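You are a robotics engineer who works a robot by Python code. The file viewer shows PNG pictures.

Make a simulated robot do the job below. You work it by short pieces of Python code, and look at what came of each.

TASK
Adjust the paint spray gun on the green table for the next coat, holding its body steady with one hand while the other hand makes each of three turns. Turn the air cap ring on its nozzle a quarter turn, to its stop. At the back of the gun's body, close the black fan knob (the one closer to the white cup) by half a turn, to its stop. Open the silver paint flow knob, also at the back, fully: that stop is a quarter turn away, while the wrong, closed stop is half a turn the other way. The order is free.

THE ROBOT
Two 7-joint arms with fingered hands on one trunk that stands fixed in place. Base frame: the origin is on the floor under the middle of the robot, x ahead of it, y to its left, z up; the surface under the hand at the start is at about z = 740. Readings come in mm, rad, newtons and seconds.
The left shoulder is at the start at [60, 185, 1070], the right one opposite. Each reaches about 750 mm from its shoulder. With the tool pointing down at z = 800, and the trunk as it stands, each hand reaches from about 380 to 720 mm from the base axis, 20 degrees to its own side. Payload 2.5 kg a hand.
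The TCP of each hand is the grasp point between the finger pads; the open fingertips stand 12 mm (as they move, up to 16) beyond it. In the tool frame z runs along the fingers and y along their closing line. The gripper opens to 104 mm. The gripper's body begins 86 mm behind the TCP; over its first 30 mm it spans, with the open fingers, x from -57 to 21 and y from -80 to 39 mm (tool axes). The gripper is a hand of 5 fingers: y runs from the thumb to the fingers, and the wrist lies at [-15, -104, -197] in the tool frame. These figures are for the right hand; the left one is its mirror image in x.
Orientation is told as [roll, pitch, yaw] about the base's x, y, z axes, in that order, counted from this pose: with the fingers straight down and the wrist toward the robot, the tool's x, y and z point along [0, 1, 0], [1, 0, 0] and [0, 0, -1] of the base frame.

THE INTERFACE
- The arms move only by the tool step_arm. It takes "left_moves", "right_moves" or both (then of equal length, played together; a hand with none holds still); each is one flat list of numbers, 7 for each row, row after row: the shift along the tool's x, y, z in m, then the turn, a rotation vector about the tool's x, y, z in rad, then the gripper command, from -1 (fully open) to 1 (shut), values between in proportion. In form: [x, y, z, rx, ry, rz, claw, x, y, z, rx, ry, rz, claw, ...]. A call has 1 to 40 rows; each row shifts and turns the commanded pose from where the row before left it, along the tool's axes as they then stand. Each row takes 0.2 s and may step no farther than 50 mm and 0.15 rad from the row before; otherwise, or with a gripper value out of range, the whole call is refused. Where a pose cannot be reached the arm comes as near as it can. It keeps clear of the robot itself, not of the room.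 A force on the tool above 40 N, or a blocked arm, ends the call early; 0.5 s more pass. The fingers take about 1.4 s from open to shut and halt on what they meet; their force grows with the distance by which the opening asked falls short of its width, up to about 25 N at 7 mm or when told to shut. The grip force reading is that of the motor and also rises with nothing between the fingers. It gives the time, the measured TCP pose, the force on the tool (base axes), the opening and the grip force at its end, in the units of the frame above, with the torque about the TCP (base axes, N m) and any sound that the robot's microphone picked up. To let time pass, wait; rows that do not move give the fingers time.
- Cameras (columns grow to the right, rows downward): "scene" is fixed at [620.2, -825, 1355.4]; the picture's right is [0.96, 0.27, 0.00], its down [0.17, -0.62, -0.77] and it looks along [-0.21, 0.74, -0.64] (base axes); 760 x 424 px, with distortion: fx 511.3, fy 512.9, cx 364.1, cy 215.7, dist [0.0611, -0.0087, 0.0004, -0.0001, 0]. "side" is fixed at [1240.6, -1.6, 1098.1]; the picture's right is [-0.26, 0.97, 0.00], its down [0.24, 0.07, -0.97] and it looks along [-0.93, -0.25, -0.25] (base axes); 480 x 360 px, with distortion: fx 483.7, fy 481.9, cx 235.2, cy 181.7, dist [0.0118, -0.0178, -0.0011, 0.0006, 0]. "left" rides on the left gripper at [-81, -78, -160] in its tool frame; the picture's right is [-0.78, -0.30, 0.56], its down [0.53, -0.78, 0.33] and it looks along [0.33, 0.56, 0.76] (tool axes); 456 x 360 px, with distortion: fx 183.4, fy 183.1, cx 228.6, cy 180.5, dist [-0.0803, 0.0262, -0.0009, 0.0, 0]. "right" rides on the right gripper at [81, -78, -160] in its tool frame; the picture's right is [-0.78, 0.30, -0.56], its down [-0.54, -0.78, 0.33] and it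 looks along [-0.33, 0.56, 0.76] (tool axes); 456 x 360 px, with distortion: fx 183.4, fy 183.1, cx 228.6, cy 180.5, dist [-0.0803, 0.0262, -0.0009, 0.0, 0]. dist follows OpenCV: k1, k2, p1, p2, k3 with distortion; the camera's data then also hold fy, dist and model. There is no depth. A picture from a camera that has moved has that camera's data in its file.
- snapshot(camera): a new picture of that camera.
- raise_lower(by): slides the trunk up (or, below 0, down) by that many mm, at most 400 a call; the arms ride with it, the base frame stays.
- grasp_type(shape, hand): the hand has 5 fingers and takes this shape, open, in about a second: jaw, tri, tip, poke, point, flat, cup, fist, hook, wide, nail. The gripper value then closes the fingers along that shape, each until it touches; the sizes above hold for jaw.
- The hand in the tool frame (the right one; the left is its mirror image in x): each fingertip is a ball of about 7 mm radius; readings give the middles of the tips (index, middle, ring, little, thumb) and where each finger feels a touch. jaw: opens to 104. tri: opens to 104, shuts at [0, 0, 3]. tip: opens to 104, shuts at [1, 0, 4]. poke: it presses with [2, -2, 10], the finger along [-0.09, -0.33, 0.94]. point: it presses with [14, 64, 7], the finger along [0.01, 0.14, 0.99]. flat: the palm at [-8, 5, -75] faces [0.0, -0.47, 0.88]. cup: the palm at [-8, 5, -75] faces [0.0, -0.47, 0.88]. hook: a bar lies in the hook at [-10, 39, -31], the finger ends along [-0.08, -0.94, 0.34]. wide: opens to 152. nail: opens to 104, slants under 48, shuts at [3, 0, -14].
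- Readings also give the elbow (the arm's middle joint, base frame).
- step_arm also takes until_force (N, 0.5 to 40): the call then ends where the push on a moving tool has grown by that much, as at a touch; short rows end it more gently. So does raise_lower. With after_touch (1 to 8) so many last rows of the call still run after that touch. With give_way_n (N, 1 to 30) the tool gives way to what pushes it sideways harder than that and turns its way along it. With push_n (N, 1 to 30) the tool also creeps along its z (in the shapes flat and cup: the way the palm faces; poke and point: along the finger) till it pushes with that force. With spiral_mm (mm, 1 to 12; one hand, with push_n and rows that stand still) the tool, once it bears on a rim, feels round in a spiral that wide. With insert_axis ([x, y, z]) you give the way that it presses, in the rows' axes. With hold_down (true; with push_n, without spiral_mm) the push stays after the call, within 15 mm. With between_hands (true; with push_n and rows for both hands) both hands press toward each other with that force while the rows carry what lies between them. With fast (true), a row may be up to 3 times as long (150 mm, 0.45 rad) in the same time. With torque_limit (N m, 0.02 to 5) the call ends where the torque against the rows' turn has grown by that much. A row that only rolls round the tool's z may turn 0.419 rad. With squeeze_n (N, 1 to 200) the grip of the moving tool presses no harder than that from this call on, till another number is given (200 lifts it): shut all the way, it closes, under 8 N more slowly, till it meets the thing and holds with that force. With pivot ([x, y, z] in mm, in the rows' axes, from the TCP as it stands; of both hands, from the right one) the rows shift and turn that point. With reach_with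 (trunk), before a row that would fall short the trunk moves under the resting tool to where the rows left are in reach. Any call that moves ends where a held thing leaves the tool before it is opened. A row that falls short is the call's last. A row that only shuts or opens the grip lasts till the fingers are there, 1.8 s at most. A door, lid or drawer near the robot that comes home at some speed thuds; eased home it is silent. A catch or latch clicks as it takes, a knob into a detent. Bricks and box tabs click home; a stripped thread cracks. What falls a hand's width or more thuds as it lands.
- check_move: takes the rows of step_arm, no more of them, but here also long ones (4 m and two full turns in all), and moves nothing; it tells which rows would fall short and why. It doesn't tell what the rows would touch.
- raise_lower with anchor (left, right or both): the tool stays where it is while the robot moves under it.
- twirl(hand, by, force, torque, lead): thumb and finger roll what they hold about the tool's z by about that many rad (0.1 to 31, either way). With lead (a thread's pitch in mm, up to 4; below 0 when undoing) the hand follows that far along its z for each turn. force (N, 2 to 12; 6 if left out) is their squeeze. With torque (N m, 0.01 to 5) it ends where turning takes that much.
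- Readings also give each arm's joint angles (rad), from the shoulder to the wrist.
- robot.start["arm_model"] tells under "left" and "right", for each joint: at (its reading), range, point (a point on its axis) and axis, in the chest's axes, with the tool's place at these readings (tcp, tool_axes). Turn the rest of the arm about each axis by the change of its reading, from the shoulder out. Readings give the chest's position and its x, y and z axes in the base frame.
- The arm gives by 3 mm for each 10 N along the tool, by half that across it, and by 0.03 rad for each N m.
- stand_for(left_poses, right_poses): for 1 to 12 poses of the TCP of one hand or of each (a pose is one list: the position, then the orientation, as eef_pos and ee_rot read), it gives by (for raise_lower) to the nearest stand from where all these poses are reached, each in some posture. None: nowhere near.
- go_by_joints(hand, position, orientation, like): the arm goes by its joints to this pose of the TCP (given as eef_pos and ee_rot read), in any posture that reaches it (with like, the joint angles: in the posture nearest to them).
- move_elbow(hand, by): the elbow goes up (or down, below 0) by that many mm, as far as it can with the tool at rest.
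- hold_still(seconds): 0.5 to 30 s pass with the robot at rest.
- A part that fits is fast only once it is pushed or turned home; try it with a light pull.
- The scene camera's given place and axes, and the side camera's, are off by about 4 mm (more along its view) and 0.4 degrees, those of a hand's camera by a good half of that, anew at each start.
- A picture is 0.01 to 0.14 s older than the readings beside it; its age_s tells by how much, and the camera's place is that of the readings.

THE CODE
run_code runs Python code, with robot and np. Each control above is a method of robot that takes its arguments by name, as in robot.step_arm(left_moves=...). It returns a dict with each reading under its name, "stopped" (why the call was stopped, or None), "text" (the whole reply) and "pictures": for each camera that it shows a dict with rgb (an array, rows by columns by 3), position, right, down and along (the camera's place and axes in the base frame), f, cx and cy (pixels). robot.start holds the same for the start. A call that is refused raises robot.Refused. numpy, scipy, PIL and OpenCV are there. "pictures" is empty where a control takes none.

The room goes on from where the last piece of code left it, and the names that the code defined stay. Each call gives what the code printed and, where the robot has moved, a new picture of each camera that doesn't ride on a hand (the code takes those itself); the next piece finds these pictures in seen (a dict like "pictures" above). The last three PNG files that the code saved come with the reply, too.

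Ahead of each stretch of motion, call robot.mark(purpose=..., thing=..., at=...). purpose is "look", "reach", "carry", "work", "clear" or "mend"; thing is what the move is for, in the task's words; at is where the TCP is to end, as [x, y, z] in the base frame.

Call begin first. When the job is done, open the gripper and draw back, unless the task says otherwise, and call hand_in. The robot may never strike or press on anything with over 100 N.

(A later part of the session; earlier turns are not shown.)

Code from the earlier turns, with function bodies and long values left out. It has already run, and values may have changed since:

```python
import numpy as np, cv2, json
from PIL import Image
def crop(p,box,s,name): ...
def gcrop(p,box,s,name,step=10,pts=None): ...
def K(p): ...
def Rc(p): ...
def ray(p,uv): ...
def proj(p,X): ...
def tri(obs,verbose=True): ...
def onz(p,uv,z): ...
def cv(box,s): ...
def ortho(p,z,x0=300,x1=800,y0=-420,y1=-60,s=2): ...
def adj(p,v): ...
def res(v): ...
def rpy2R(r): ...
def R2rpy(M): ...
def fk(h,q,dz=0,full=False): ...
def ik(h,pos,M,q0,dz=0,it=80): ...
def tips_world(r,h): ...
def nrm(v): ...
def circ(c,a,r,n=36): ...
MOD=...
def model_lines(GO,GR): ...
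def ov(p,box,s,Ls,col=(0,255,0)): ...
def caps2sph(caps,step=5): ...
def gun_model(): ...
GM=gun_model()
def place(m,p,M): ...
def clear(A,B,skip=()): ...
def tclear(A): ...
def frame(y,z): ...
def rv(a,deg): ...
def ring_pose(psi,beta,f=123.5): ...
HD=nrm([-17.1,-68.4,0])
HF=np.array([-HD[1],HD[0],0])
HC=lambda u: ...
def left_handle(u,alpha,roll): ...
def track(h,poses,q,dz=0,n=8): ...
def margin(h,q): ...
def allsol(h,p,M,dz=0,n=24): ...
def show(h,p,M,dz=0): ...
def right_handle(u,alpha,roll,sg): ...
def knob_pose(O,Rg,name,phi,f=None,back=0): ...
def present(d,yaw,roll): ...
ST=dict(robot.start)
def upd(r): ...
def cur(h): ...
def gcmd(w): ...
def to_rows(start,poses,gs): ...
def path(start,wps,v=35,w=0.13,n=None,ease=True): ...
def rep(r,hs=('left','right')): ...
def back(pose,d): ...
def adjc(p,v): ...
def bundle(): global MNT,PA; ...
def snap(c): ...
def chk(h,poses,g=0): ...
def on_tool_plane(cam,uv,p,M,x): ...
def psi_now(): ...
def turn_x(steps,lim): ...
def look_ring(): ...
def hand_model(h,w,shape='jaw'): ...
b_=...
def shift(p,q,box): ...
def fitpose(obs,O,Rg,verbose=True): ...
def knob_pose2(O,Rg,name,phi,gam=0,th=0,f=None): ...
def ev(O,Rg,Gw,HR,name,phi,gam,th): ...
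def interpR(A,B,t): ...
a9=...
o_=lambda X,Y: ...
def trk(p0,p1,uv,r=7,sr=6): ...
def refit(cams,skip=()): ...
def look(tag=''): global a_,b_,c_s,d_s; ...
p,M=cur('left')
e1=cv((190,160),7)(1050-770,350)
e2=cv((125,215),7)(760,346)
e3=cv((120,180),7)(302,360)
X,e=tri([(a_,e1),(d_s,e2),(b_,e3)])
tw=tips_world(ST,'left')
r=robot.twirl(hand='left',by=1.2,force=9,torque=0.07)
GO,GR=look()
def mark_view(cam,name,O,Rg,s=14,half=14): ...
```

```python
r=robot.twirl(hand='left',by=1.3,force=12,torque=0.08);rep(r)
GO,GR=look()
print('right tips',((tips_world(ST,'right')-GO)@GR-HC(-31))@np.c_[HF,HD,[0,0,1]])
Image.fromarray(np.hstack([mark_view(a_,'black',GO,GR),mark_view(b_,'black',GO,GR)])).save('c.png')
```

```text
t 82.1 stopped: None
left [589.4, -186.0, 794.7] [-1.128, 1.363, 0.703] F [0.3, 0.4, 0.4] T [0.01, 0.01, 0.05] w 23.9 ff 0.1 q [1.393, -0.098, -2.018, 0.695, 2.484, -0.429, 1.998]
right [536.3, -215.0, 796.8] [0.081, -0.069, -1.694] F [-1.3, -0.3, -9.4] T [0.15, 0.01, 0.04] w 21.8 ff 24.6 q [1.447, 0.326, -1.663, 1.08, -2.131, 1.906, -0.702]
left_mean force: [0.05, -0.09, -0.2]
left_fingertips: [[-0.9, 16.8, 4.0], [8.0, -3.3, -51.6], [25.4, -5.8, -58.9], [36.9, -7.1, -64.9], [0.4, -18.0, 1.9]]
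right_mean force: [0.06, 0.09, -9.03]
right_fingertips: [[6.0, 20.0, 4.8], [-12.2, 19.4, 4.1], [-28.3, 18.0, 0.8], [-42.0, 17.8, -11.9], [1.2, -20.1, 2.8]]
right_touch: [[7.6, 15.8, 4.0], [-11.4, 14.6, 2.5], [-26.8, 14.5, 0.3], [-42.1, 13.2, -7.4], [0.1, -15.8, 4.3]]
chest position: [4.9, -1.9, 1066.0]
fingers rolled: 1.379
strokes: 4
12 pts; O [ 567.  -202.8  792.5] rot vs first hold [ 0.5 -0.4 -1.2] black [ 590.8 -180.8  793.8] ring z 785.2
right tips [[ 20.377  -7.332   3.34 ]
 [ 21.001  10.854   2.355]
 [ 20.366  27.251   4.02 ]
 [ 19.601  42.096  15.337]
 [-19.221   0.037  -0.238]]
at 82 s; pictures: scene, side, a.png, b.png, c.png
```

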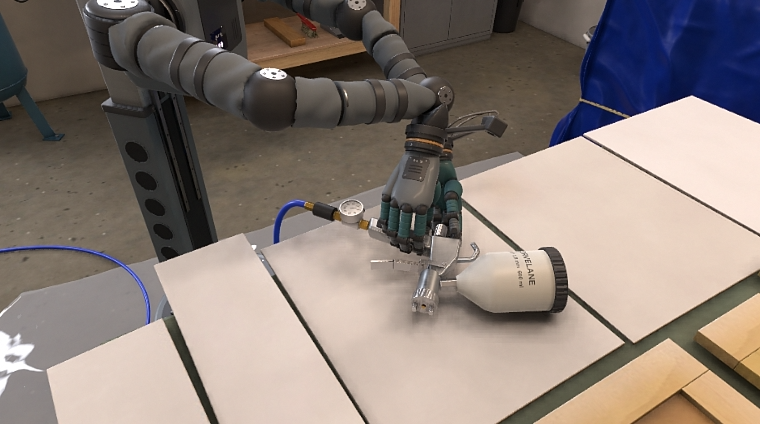

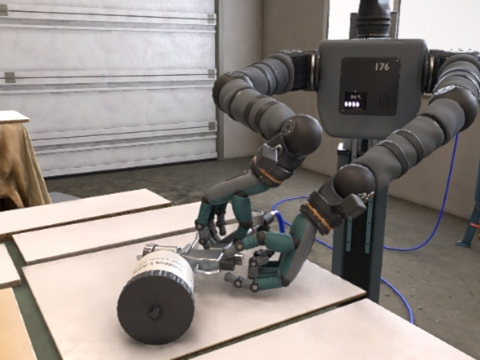

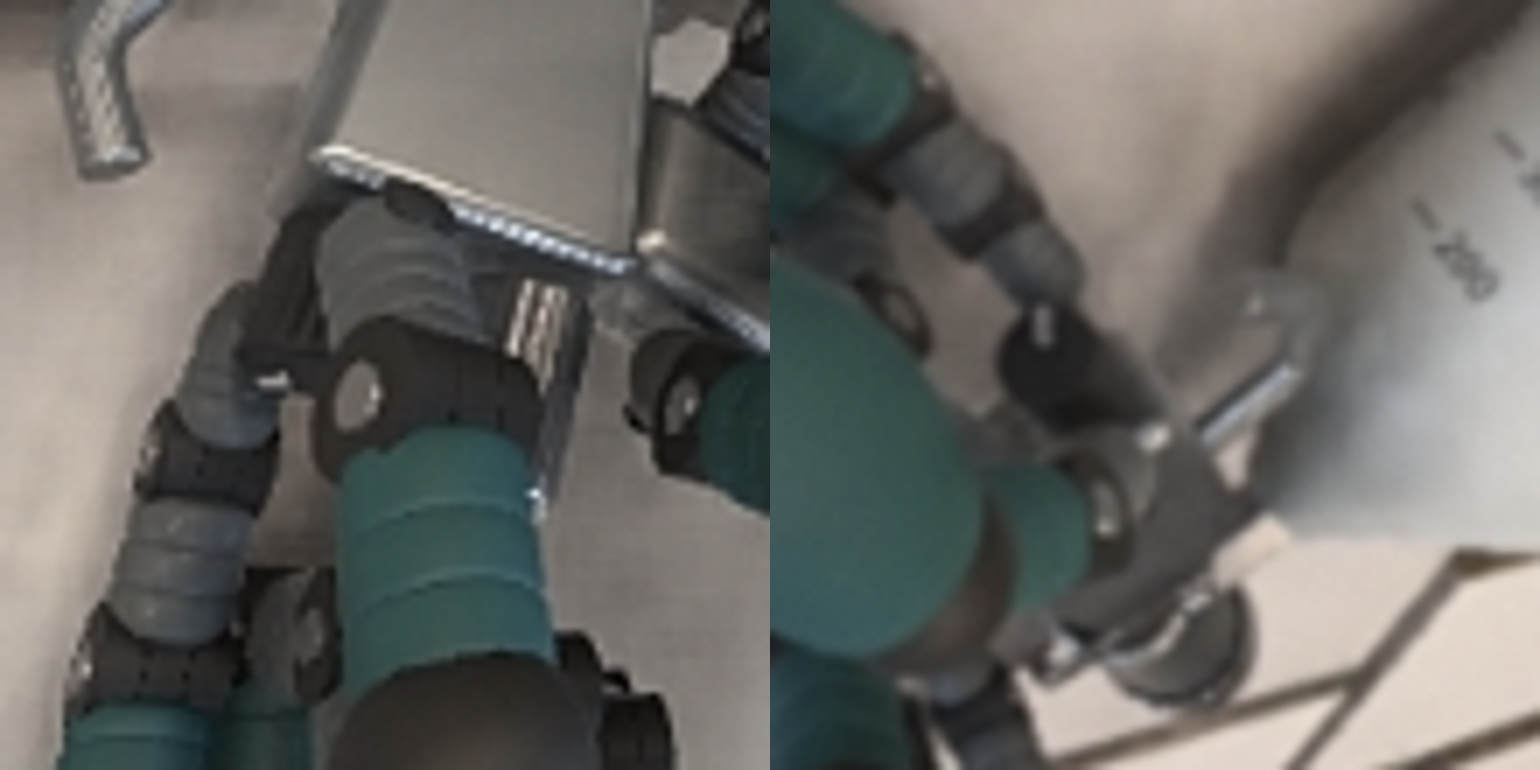

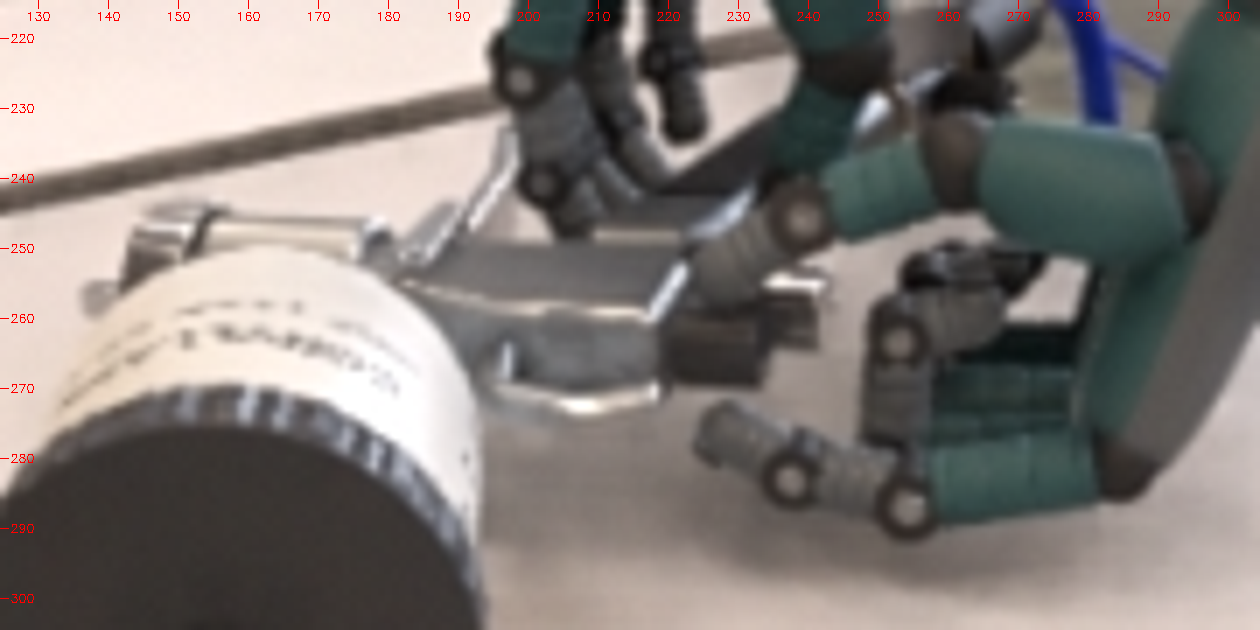

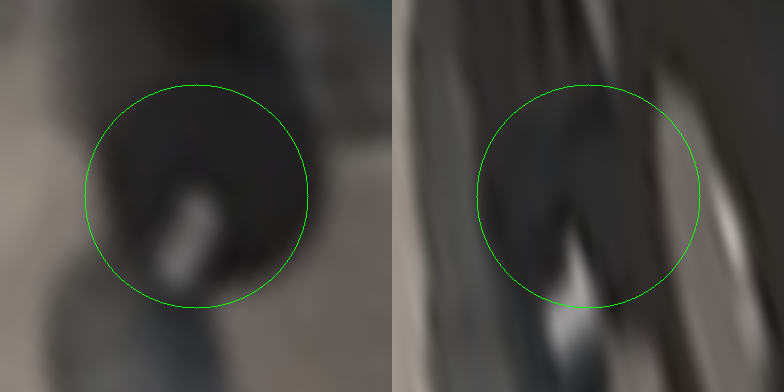

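```python
r=robot.twirl(hand='left',by=1.6,force=12,torque=0.065);rep(r)
GO,GR=look()
print('right tips',((tips_world(ST,'right')-GO)@GR-HC(-31))@np.c_[HF,HD,[0,0,1]])
Image.fromarray(np.hstack([mark_view(a_,'black',GO,GR),mark_view(b_,'black',GO,GR)])).save('c.png')
```

```text
t 91.4 stopped: the twist at the wrist rose to the torque asked for
left [589.3, -186.1, 794.7] [-1.128, 1.363, 0.703] F [0.0, 0.0, -0.1] T [0.02, 0.02, 0.0] w 20.6 ff 0.1 q [1.393, -0.098, -2.018, 0.695, 2.484, -0.429, 1.998]
right [536.1, -215.3, 796.8] [0.081, -0.069, -1.699] F [-0.8, -0.6, -7.6] T [0.19, 0.0, 0.01] w 22.3 ff 24.7 q [1.447, 0.325, -1.663, 1.077, -2.131, 1.908, -0.702]
left_mean force: [0.05, -0.32, 0.21]
left_fingertips: [[-0.9, 17.2, 3.9], [8.2, -2.5, -50.6], [25.4, -5.8, -58.9], [37.2, -8.1, -65.0], [2.2, -17.2, 2.6]]
right_mean force: [-0.01, 0.53, -9.13]
right_fingertips: [[6.0, 20.0, 4.8], [-10.6, 19.9, 4.9], [-26.9, 17.9, 0.9], [-42.0, 15.2, -13.1], [0.3, -20.2, 2.8]]
right_touch: [[7.4, 15.7, 3.4], [-9.8, 14.8, 3.4], [-27.5, 14.5, -0.7], [-43.3, 12.8, -7.9], [0.3, -16.1, 3.8]]
chest position: [4.8, -2.0, 1066.0]
fingers rolled: 1.274
strokes: 3
stopped: the twist at the wrist rose to the torque asked for
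12 pts; O [ 566.5 -203.6  792.7] rot vs first hold [ 0.5 -0.4 -1.2] black [ 590.3 -181.7  794. ] ring z 785.3
right tips [[ 19.768  -7.425   3.127]
 [ 20.776   9.07    1.551]
 [ 19.378  25.763   3.807]
 [ 15.977  42.259  15.956]
 [-19.909   0.615  -0.572]]
at 91 s; pictures: scene, side, a.png, b.png, c.png
```

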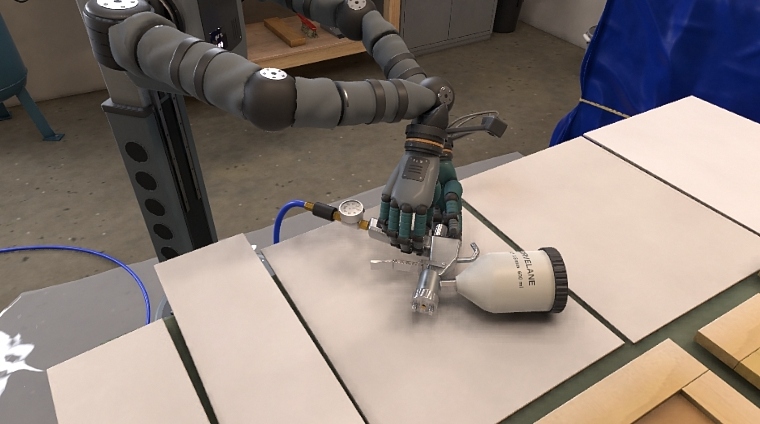

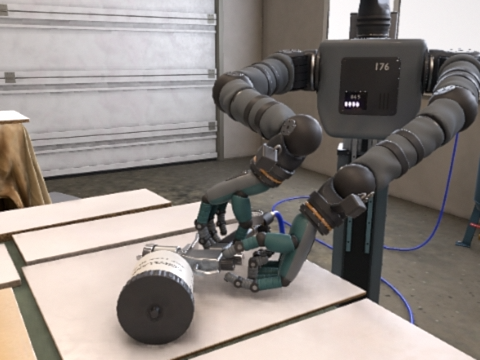

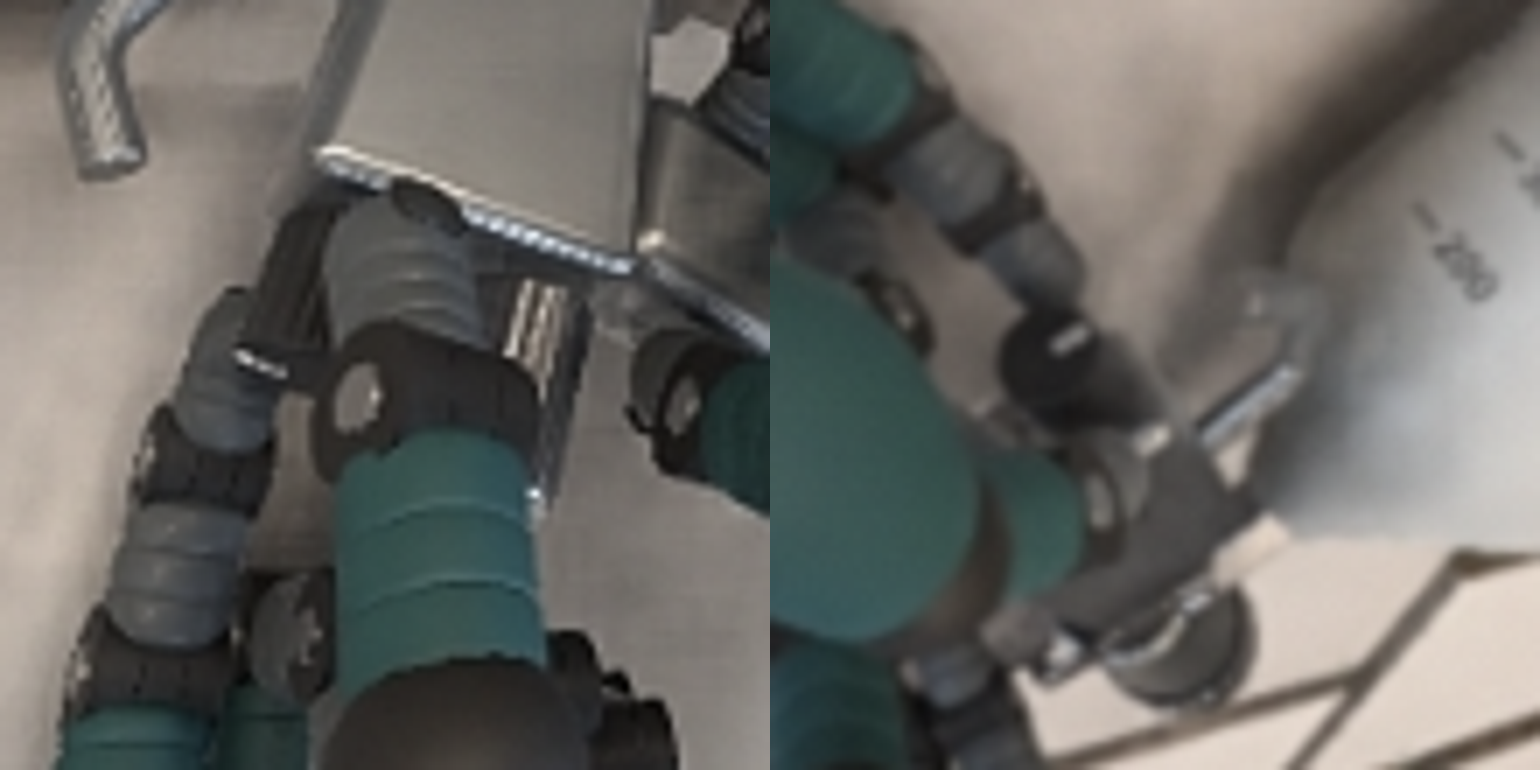

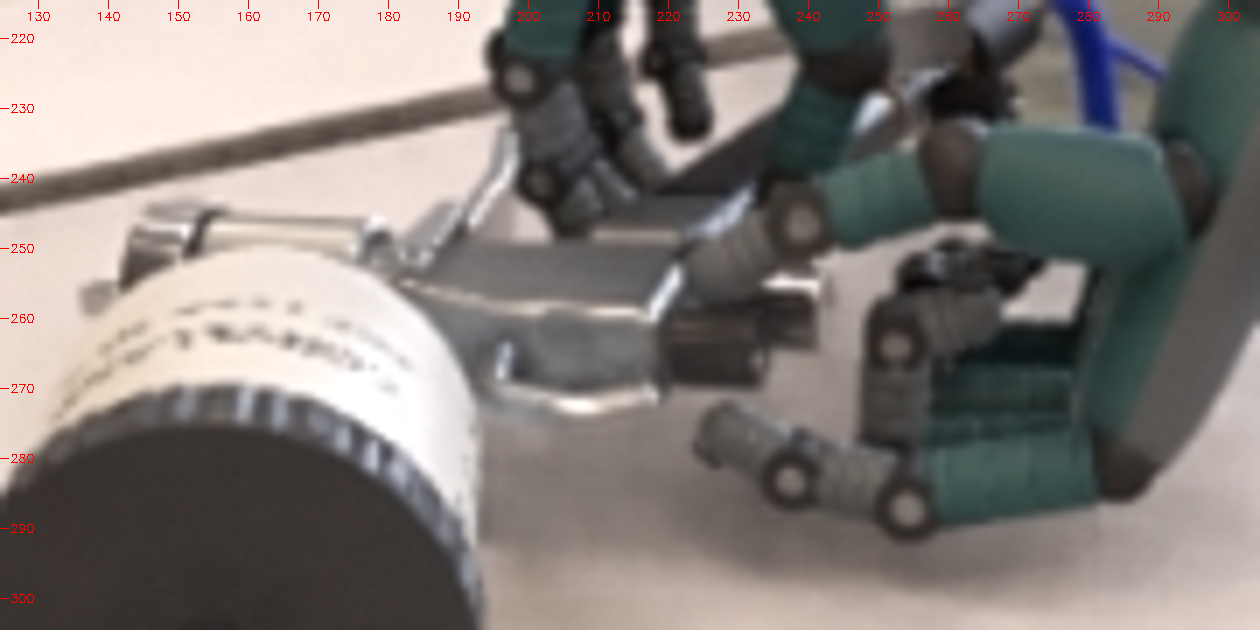

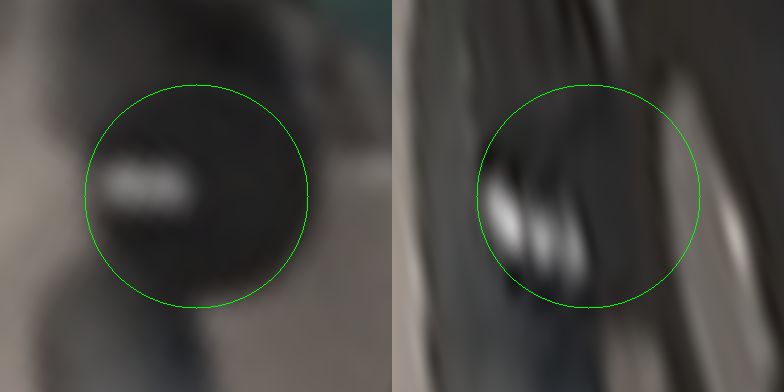

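```python
Gw=place(GM,GO,GR);HR=place(hand_model('right',24),*cur('right'))
sl=cur('left');kbm=knob_pose2(GO,GR,'black',80,-11,-3,f=-12.5);off=(sl[0]-kbm[0])@GR;print('offset from model (f,u,n)',off)
corr=GR@[0,0.5*off[1],off[2]]
ks=knob_pose2(GO,GR,'silver',102,-12,0,f=-21.5);ks=(ks[0]+corr,ks[1])
mid=(sl[0]+GR@[-9,-6,0],interpR(sl[1],ks[1],0.35))
ps=[sl]+path(sl,[mid,ks],n=7);gs=[gcmd(30)]*7+[gcmd(26)]
for q in ps:
    H=place(hand_model('left',30,'tip'),q[0]-corr,q[1]);print(tclear(H),clear(H,HR)[0],clear(H,Gw)[:2])
rw=to_rows(sl,ps,gs);tx=robot.check_move(left_moves=rw)['text'];print(tx)
if tx.startswith('every row'):
    robot.mark(purpose='reach',thing='the silver paint flow knob',at=ks[0].round(1).tolist())
    r=robot.step_arm(left_moves=rw,until_force=4);rep(r);print('target',ks[0])
    GO,GR=look();print('left tips',((tips_world(ST,'left')-GO)@GR-[0,0.7,0])[[0,4]])
    gcrop(d_s,(215,225,275,295),14,'b.png',step=5)
    Image.fromarray(np.hstack([mark_view(a_,'silver',GO,GR),mark_view(a_,'black',GO,GR)])).save('c.png')
```

```text
offset from model (f,u,n) [-0.371 -0.178  0.938]
(10, 'f0') ('thumb', (9, 'f3')) [('black', (7, 'thumb')), ('silver', (8, 'f2'))]
(10, 'f0') ('thumb', (12, 'f3')) [('black', (7, 'thumb')), ('silver', (12, 'f2'))]
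(10, 'f0') ('thumb', (15, 'f3')) [('black', (9, 'thumb')), ('silver', (13, 'thumb'))]
(9, 'f0') ('thumb', (15, 'f3')) [('black', (10, 'thumb')), ('silver', (11, 'thumb'))]
(9, 'f0') ('thumb', (16, 'f3')) [('silver', (9, 'f0')), ('black', (11, 'thumb'))]
(9, 'f0') ('thumb', (16, 'f3')) [('silver', (7, 'f0')), ('black', (13, 'thumb'))]
(9, 'f0') ('thumb', (14, 'thumb')) [('silver', (6, 'f0')), ('black', (15, 'thumb'))]
(9, 'f0') ('thumb', (12, 'thumb')) [('silver', (6, 'f0')), ('black', (16, 'thumb'))]
every row is in reach
left fingertips at the last pose, as now bent (base frame): [[564.0, -181.0, 778.0], [545.0, -132.0, 805.0], [527.0, -130.0, 812.0], [515.0, -127.0, 817.0], [567.0, -183.0, 812.0]]
t 94.0 stopped: None
left [566.8, -179.4, 795.6] [1.062, 1.356, 2.909] F [0.3, -0.4, 0.2] T [0.01, -0.01, 0.0] w 27.0 ff 0.0 q [1.319, -0.063, -1.73, 0.632, 2.33, -0.77, 2.213]
right [536.1, -215.2, 796.6] [0.081, -0.069, -1.697] F [0.1, -0.3, -8.8] T [0.19, -0.01, 0.01] w 22.3 ff 24.9 q [1.449, 0.326, -1.662, 1.08, -2.129, 1.909, -0.702]
left_fingertips: [[-0.8, 20.2, 5.2], [8.5, -3.3, -47.0], [24.6, -7.6, -55.4], [35.5, -7.8, -61.5], [-0.1, -20.9, 2.6]]
right_fingertips: [[6.0, 20.0, 4.8], [-10.6, 19.9, 4.9], [-26.9, 17.9, 0.9], [-42.5, 16.1, -11.9], [0.9, -20.1, 2.9]]
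right_touch: [[7.1, 16.2, 3.8], [-9.7, 14.2, 3.3], [-26.9, 13.7, 0.0], [-44.0, 12.9, -8.0], [0.3, -16.0, 3.1]]
left joints allow a turn about the tool's z of: [0.524, 0.0]
chest position: [6.7, -1.4, 1065.5]
target [ 564.39  -179.027  795.41 ]
13 pts; O [ 566.5 -203.4  792.7] rot vs first hold [ 0.7 -0.4 -1.2] black [ 590.3 -181.5  794.1] ring z 785.1
left tips [[-19.184  -1.373 -18.736]
 [-21.52    6.034  21.713]]
at 94 s; pictures: scene, side, a.png, b.png, c.png
```

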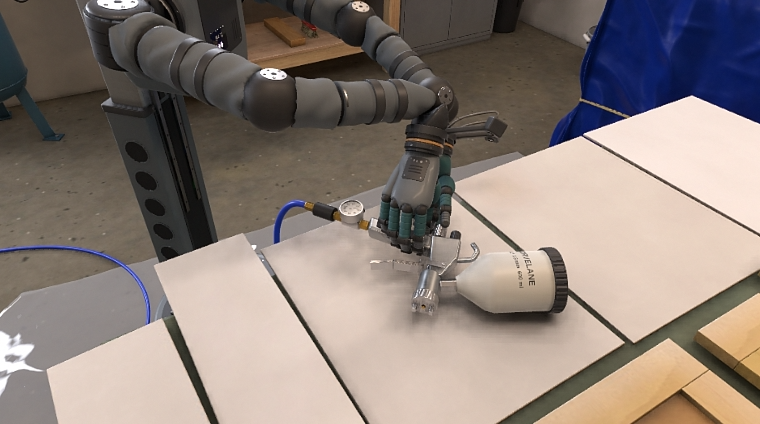

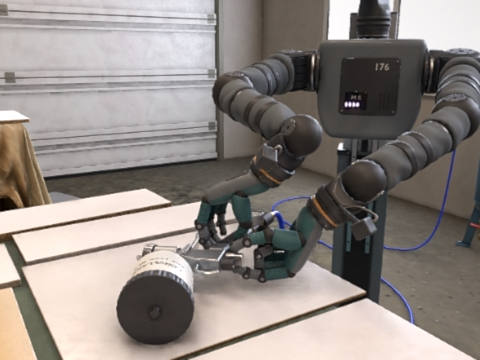

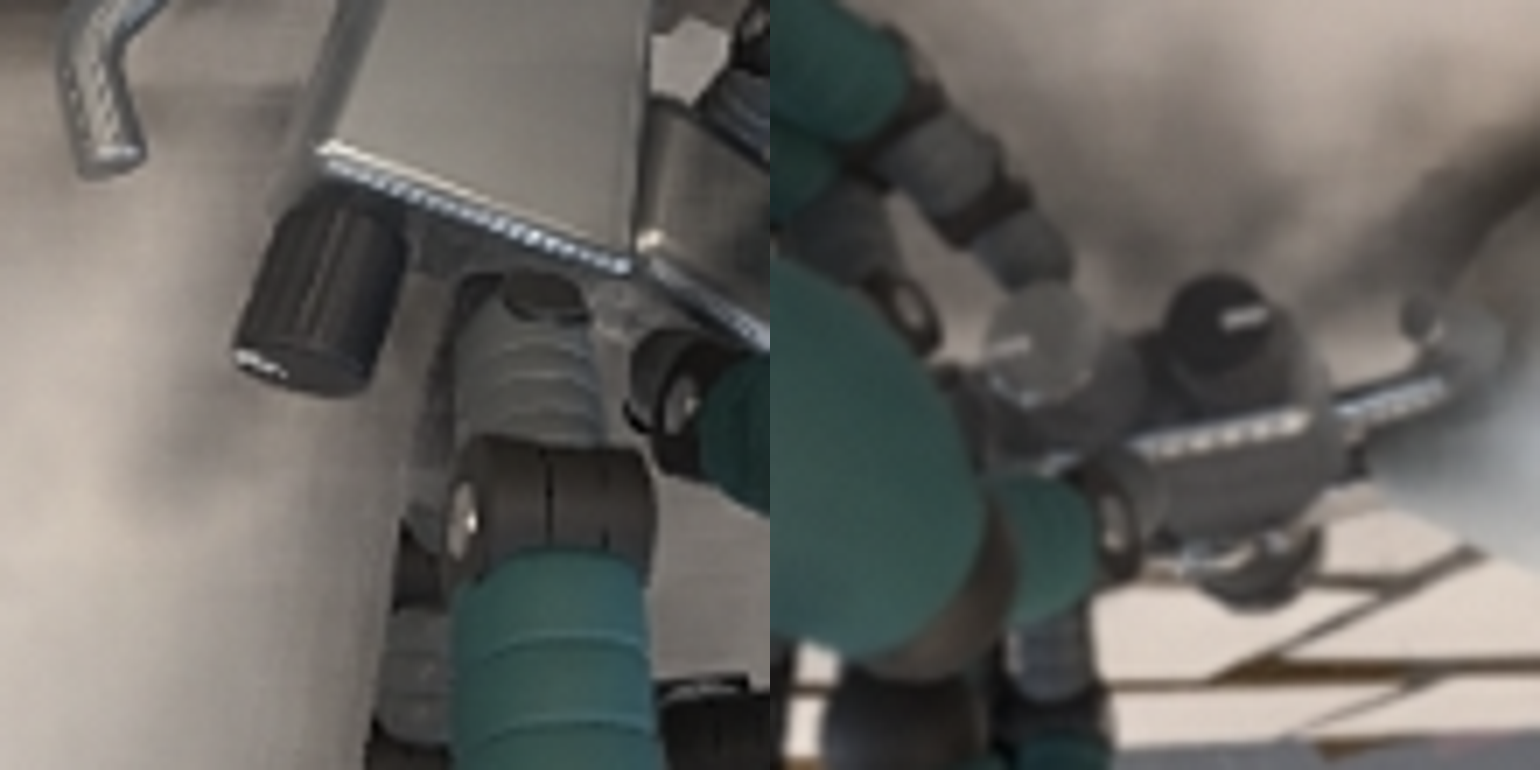

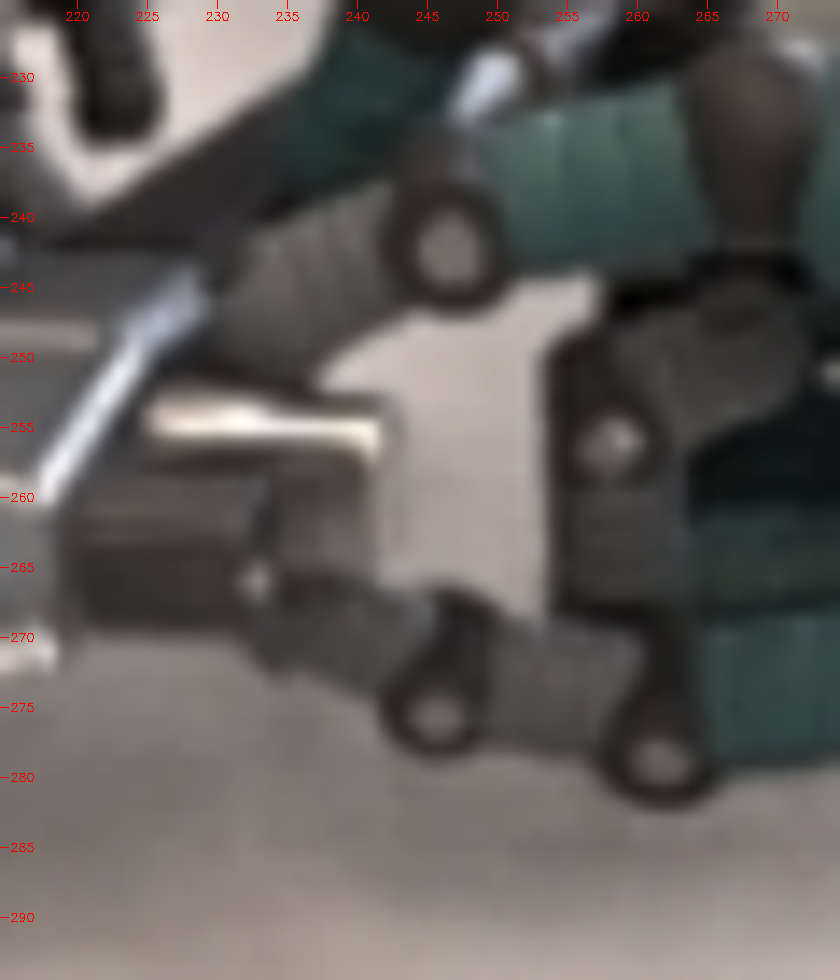

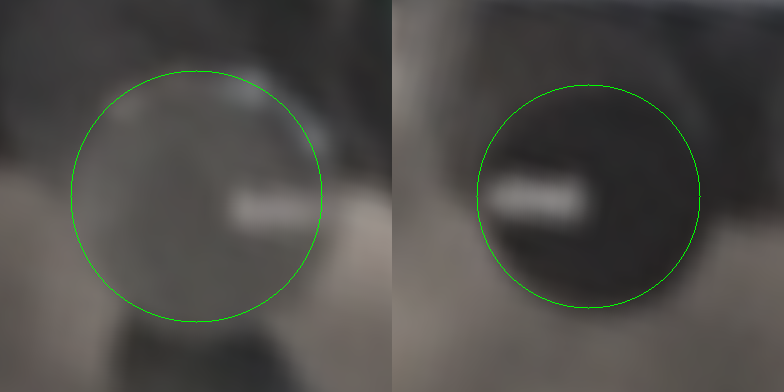

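```python
r=robot.step_arm(left_moves=[-0.0005,0.0011,0,0,0,0,gcmd(23)]);upd(r)
robot.mark(purpose='work',thing='the silver paint flow knob: open it a quarter turn',at=list(r['left_eef_pos']))
r=robot.twirl(hand='left',by=-2.0,force=12,torque=0.065);rep(r)
GO,GR=look()
print('right tips',((tips_world(ST,'right')-GO)@GR-HC(-31))@np.c_[HF,HD,[0,0,1]])
Image.fromarray(np.hstack([mark_view(a_,'silver',GO,GR),mark_view(a_,'black',GO,GR)])).save('c.png')
```

```text
t 103.9 stopped: None
left [566.3, -179.6, 794.0] [1.059, 1.356, 2.907] F [0.2, -0.4, -0.8] T [0.0, 0.03, 0.01] w 24.9 ff 0.2 q [1.302, -0.063, -1.669, 0.627, 2.253, -0.787, 2.232]
right [537.6, -215.3, 797.4] [0.08, -0.067, -1.692] F [0.3, 0.0, -8.4] T [0.17, 0.03, 0.16] w 21.5 ff 25.0 q [1.45, 0.328, -1.662, 1.084, -2.129, 1.909, -0.705]
left_mean force: [-0.19, -0.28, -0.17]
left_fingertips: [[-7.0, 18.0, 4.5], [8.4, -2.3, -51.0], [25.3, -6.0, -58.8], [35.9, -7.9, -64.2], [6.4, -16.9, 2.5]]
right_mean force: [-0.15, 0.42, -8.28]
right_fingertips: [[6.8, 20.4, 3.6], [-10.6, 18.8, 4.7], [-27.9, 19.0, 0.1], [-42.0, 15.4, -13.1], [0.9, -20.6, 2.6]]
right_touch: [[6.9, 15.7, 3.8], [-10.0, 14.6, 4.3], [-27.1, 15.0, -0.5], -, [1.0, -16.1, 5.1]]
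chest position: [6.0, -1.3, 1063.5]
fingers rolled: -2.461
strokes: 3
13 pts; O [ 566.2 -201.1  792.3] rot vs first hold [0.7 0.1 0.5] black [ 589.4 -178.5  793.9] ring z 783.7
right tips [[ 21.395  -9.292   5.951]
 [ 20.723   7.978   3.154]
 [ 21.072  25.609   6.237]
 [ 16.376  40.959  17.564]
 [-19.075  -2.014   0.851]]
at 104 s; pictures: scene, side, a.png, b.png, c.png
```

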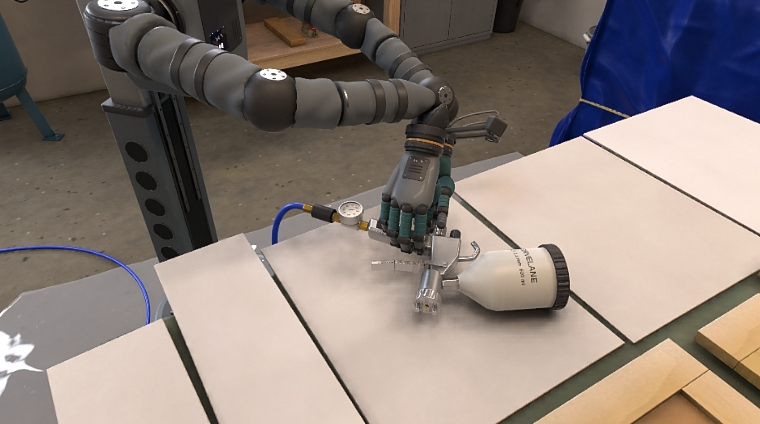

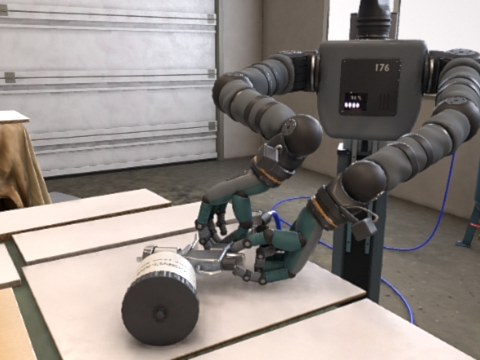

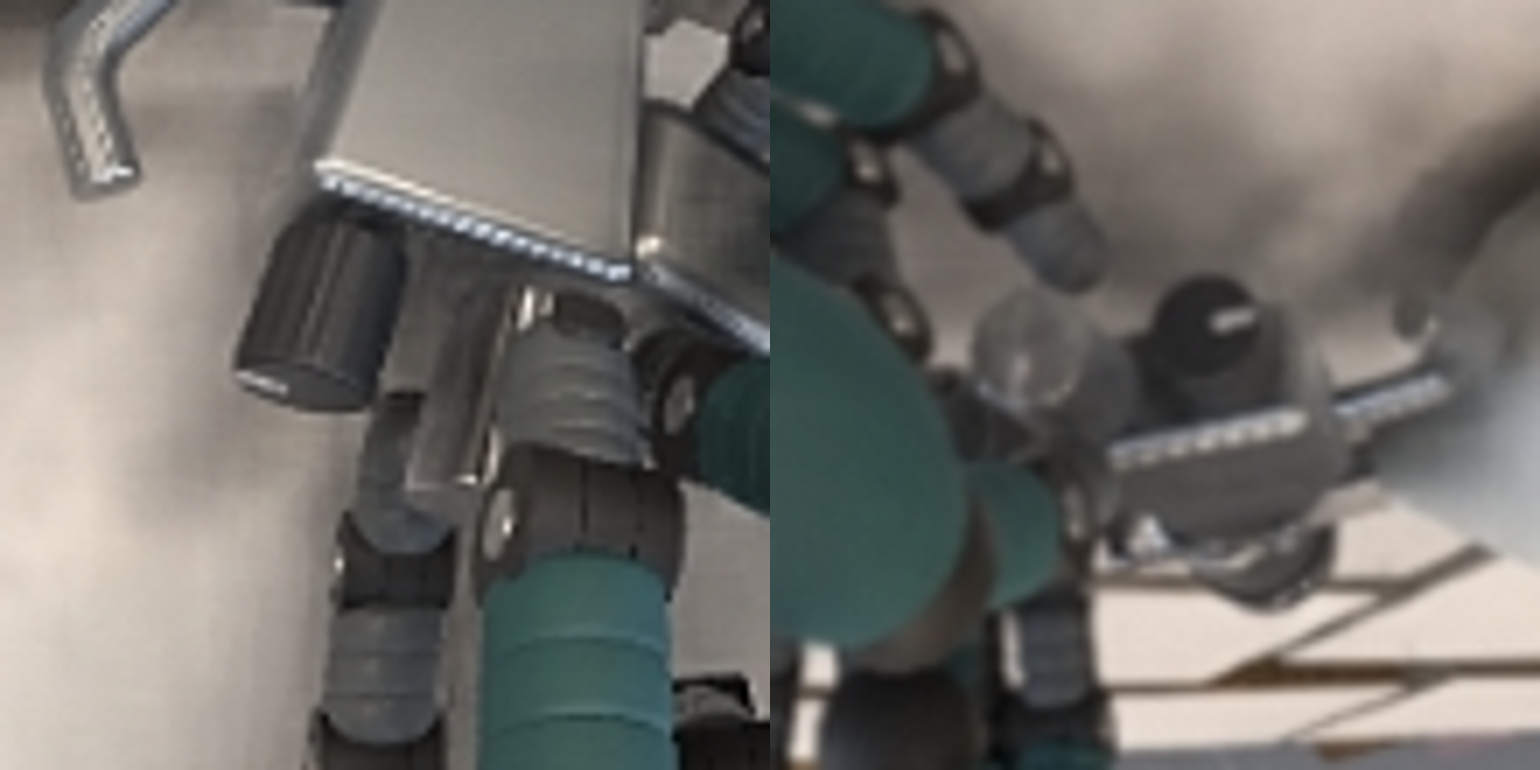

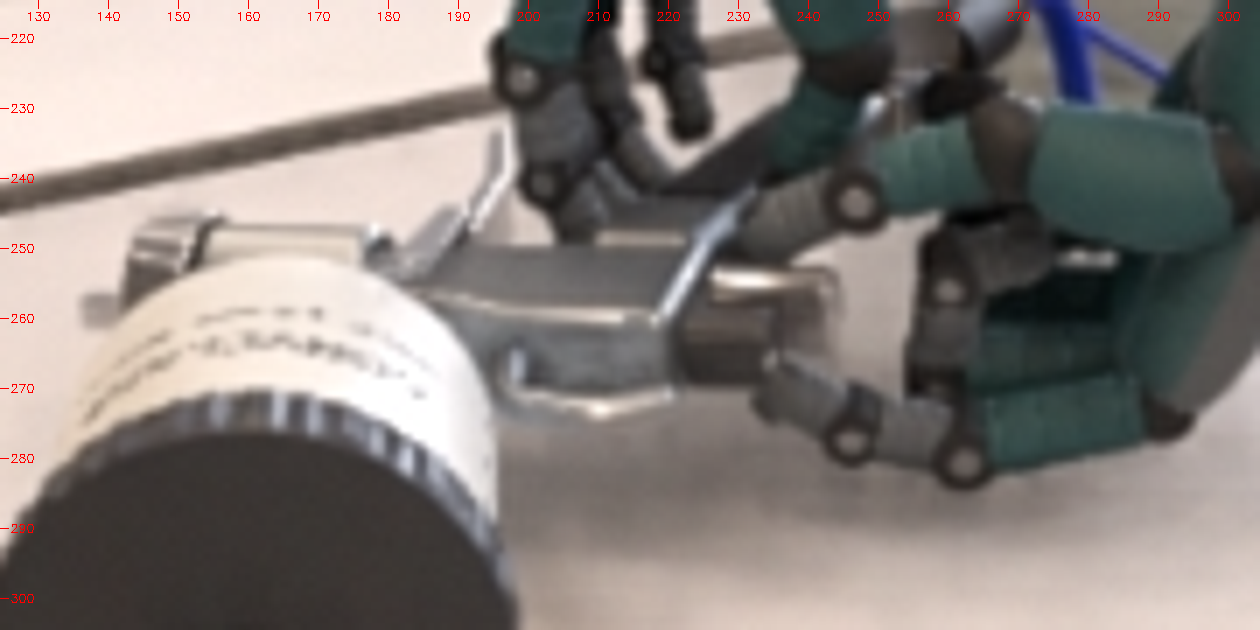

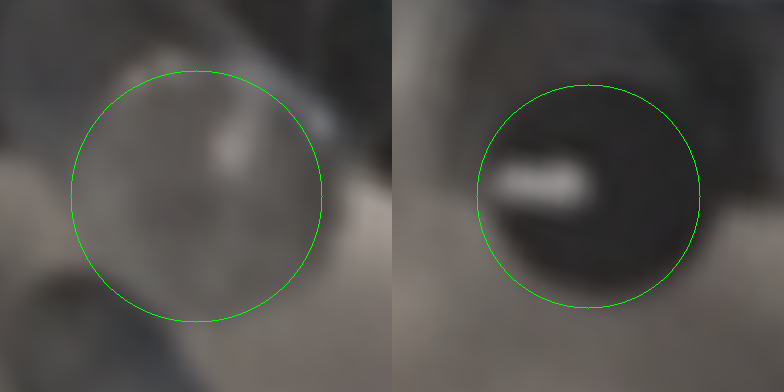

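```python
def avg(c,n=8):
    ps=[snap(c)[0] for _ in range(n)];q=dict(ps[0]);q['rgb']=np.mean([p['rgb'].astype(np.float32) for p in ps],0).round().astype(np.uint8);return q
def stretch(im,lo=2,hi=99.8):
    g=im.astype(np.float32);a,b=np.percentile(g,[lo,hi]);return np.clip((g-a)/(b-a)*255,0,255).astype(np.uint8)
aa=avg('left');bb=avg('right')
Image.fromarray(np.hstack([stretch(mark_view(aa,'silver',GO,GR,s=24)),mark_view(aa,'black',GO,GR,s=24)])).save('c.png')
mk=[np.array([GO+GR@[-30.8,0.7,0],GO+GR@[-30.8,0.7-9*np.cos(np.radians(t)),9*np.sin(np.radians(t))]]) for t in (60,90)]
Image.fromarray(np.hstack([ov(bb,(165,225,215,265),16,[]),ov(bb,(165,225,215,265),16,mk+model_lines(GO,GR)[:4])])).save('a.png')
Image.fromarray(stretch(np.hstack([ov(aa,(212,192,262,228),18,[]),ov(aa,(212,192,262,228),18,mk)]))).save('b.png')
```

```text
at 104 s; pictures: c.png, a.png, b.png
```

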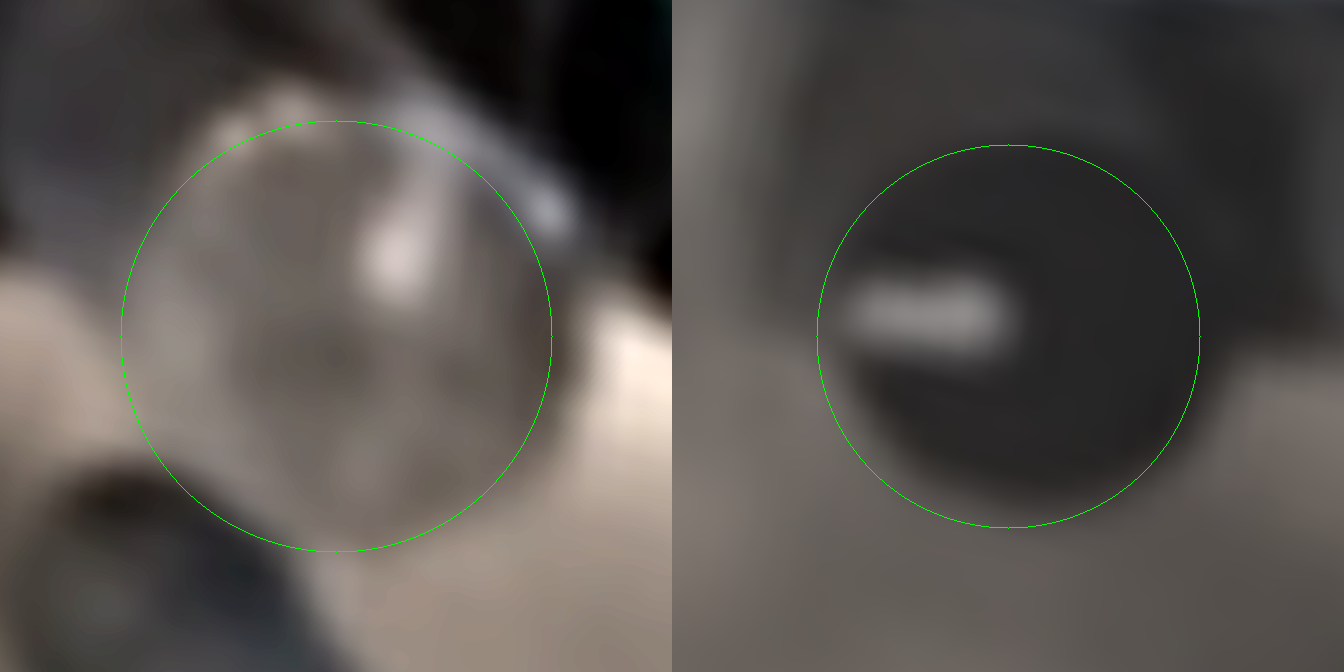

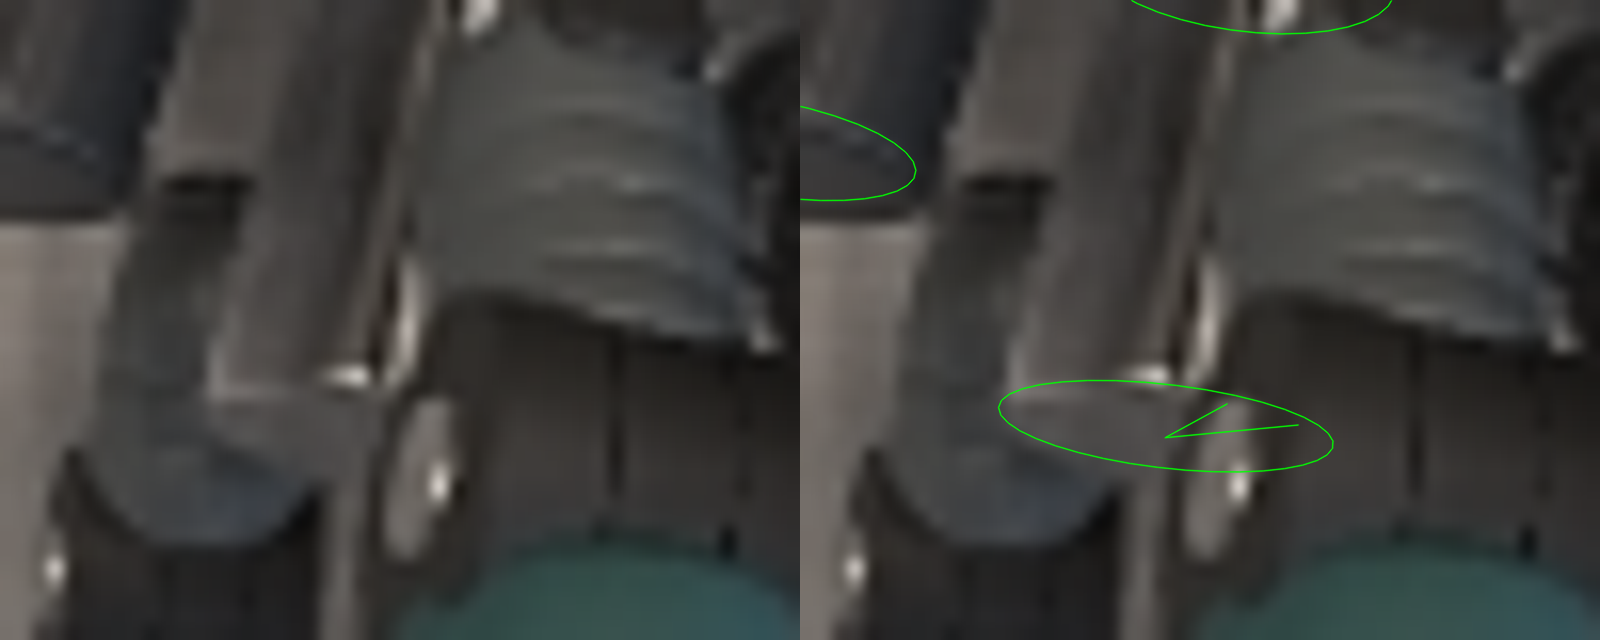

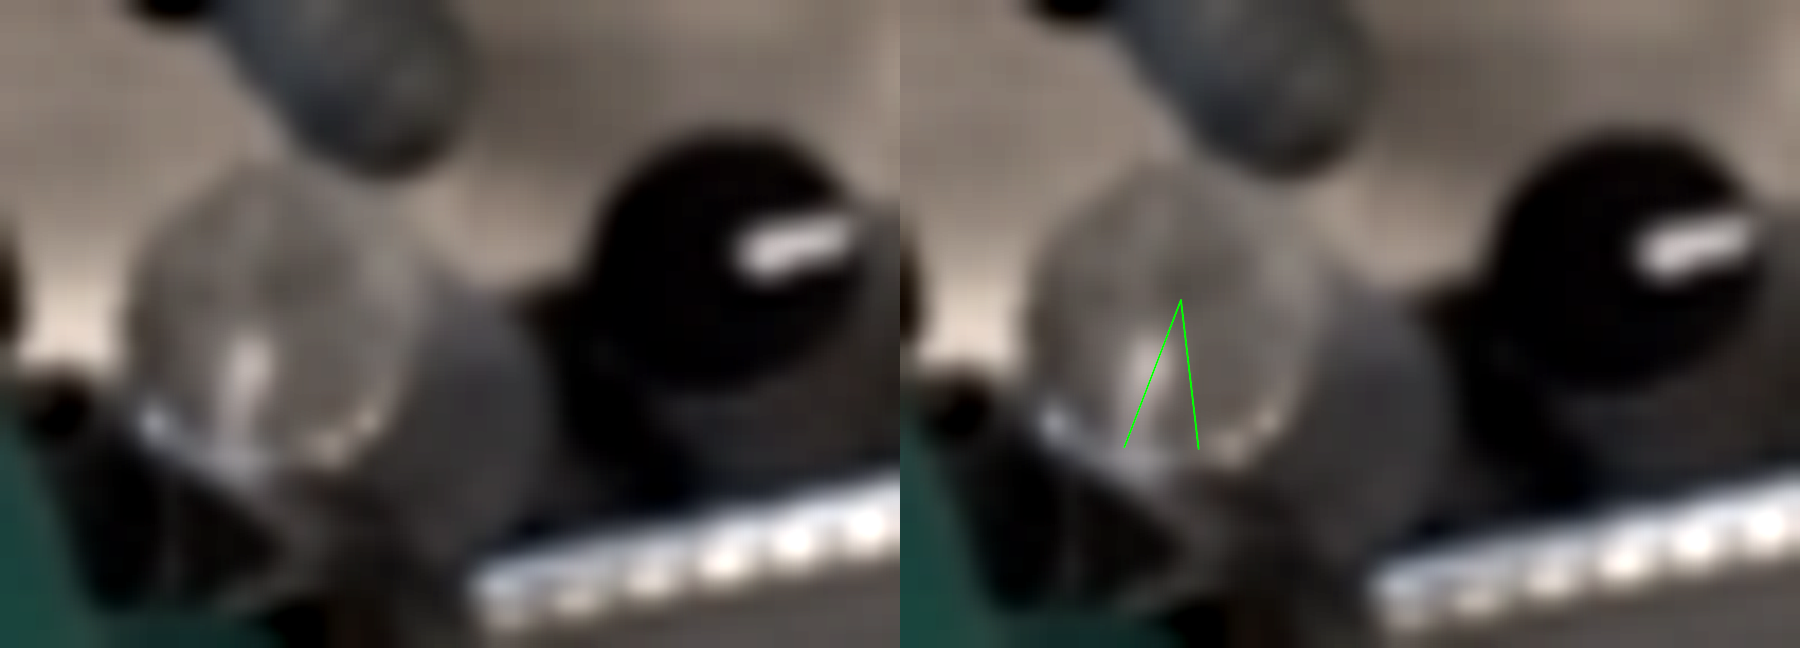

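```python
r=robot.twirl(hand='left',by=-0.9,force=12,torque=0.06);rep(r)
GO,GR=look();aa=avg('left',5)
print('right tips',((tips_world(ST,'right')-GO)@GR-HC(-31))@np.c_[HF,HD,[0,0,1]])
Image.fromarray(np.hstack([stretch(mark_view(aa,'silver',GO,GR,s=24)),mark_view(aa,'black',GO,GR,s=24)])).save('c.png')
```

```text
t 109.3 stopped: None
left [566.3, -179.5, 794.2] [1.059, 1.356, 2.907] F [0.1, 0.7, 0.1] T [0.01, -0.03, 0.01] w 23.9 ff 0.1 q [1.302, -0.063, -1.669, 0.628, 2.253, -0.787, 2.232]
right [537.4, -215.4, 797.4] [0.08, -0.07, -1.693] F [-0.6, 0.3, -8.1] T [0.15, 0.01, 0.09] w 21.8 ff 24.5 q [1.45, 0.326, -1.662, 1.082, -2.129, 1.911, -0.703]
left_mean force: [0.41, -0.73, 0.05]
left_fingertips: [[-1.3, 18.9, 3.8], [7.9, -2.2, -51.0], [25.3, -6.0, -58.8], [37.2, -5.6, -65.0], [1.2, -18.0, 2.8]]
right_mean force: [0.05, 0.65, -8.25]
right_fingertips: [[6.8, 20.4, 3.6], [-11.5, 19.5, 3.8], [-28.7, 19.9, 0.6], [-42.0, 15.4, -13.1], [0.4, -21.0, 2.6]]
right_touch: [[7.8, 15.8, 4.0], [-10.4, 14.7, 3.6], [-27.7, 15.1, -0.9], -, [-0.6, -15.8, 4.4]]
chest position: [5.9, -1.3, 1063.5]
fingers rolled: -0.942
strokes: 1
13 pts; O [ 565.4 -201.   792.1] rot vs first hold [0.5 0.2 1. ] black [ 588.4 -178.1  793.7] ring z 783.3
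right tips [[ 21.43   -9.562   6.206]
 [ 21.209   8.655   4.256]
 [ 21.768  26.065   5.939]
 [ 15.895  40.677  17.637]
 [-19.464  -2.173   0.82 ]]
at 109 s; pictures: scene, side, a.png, b.png, c.png
```

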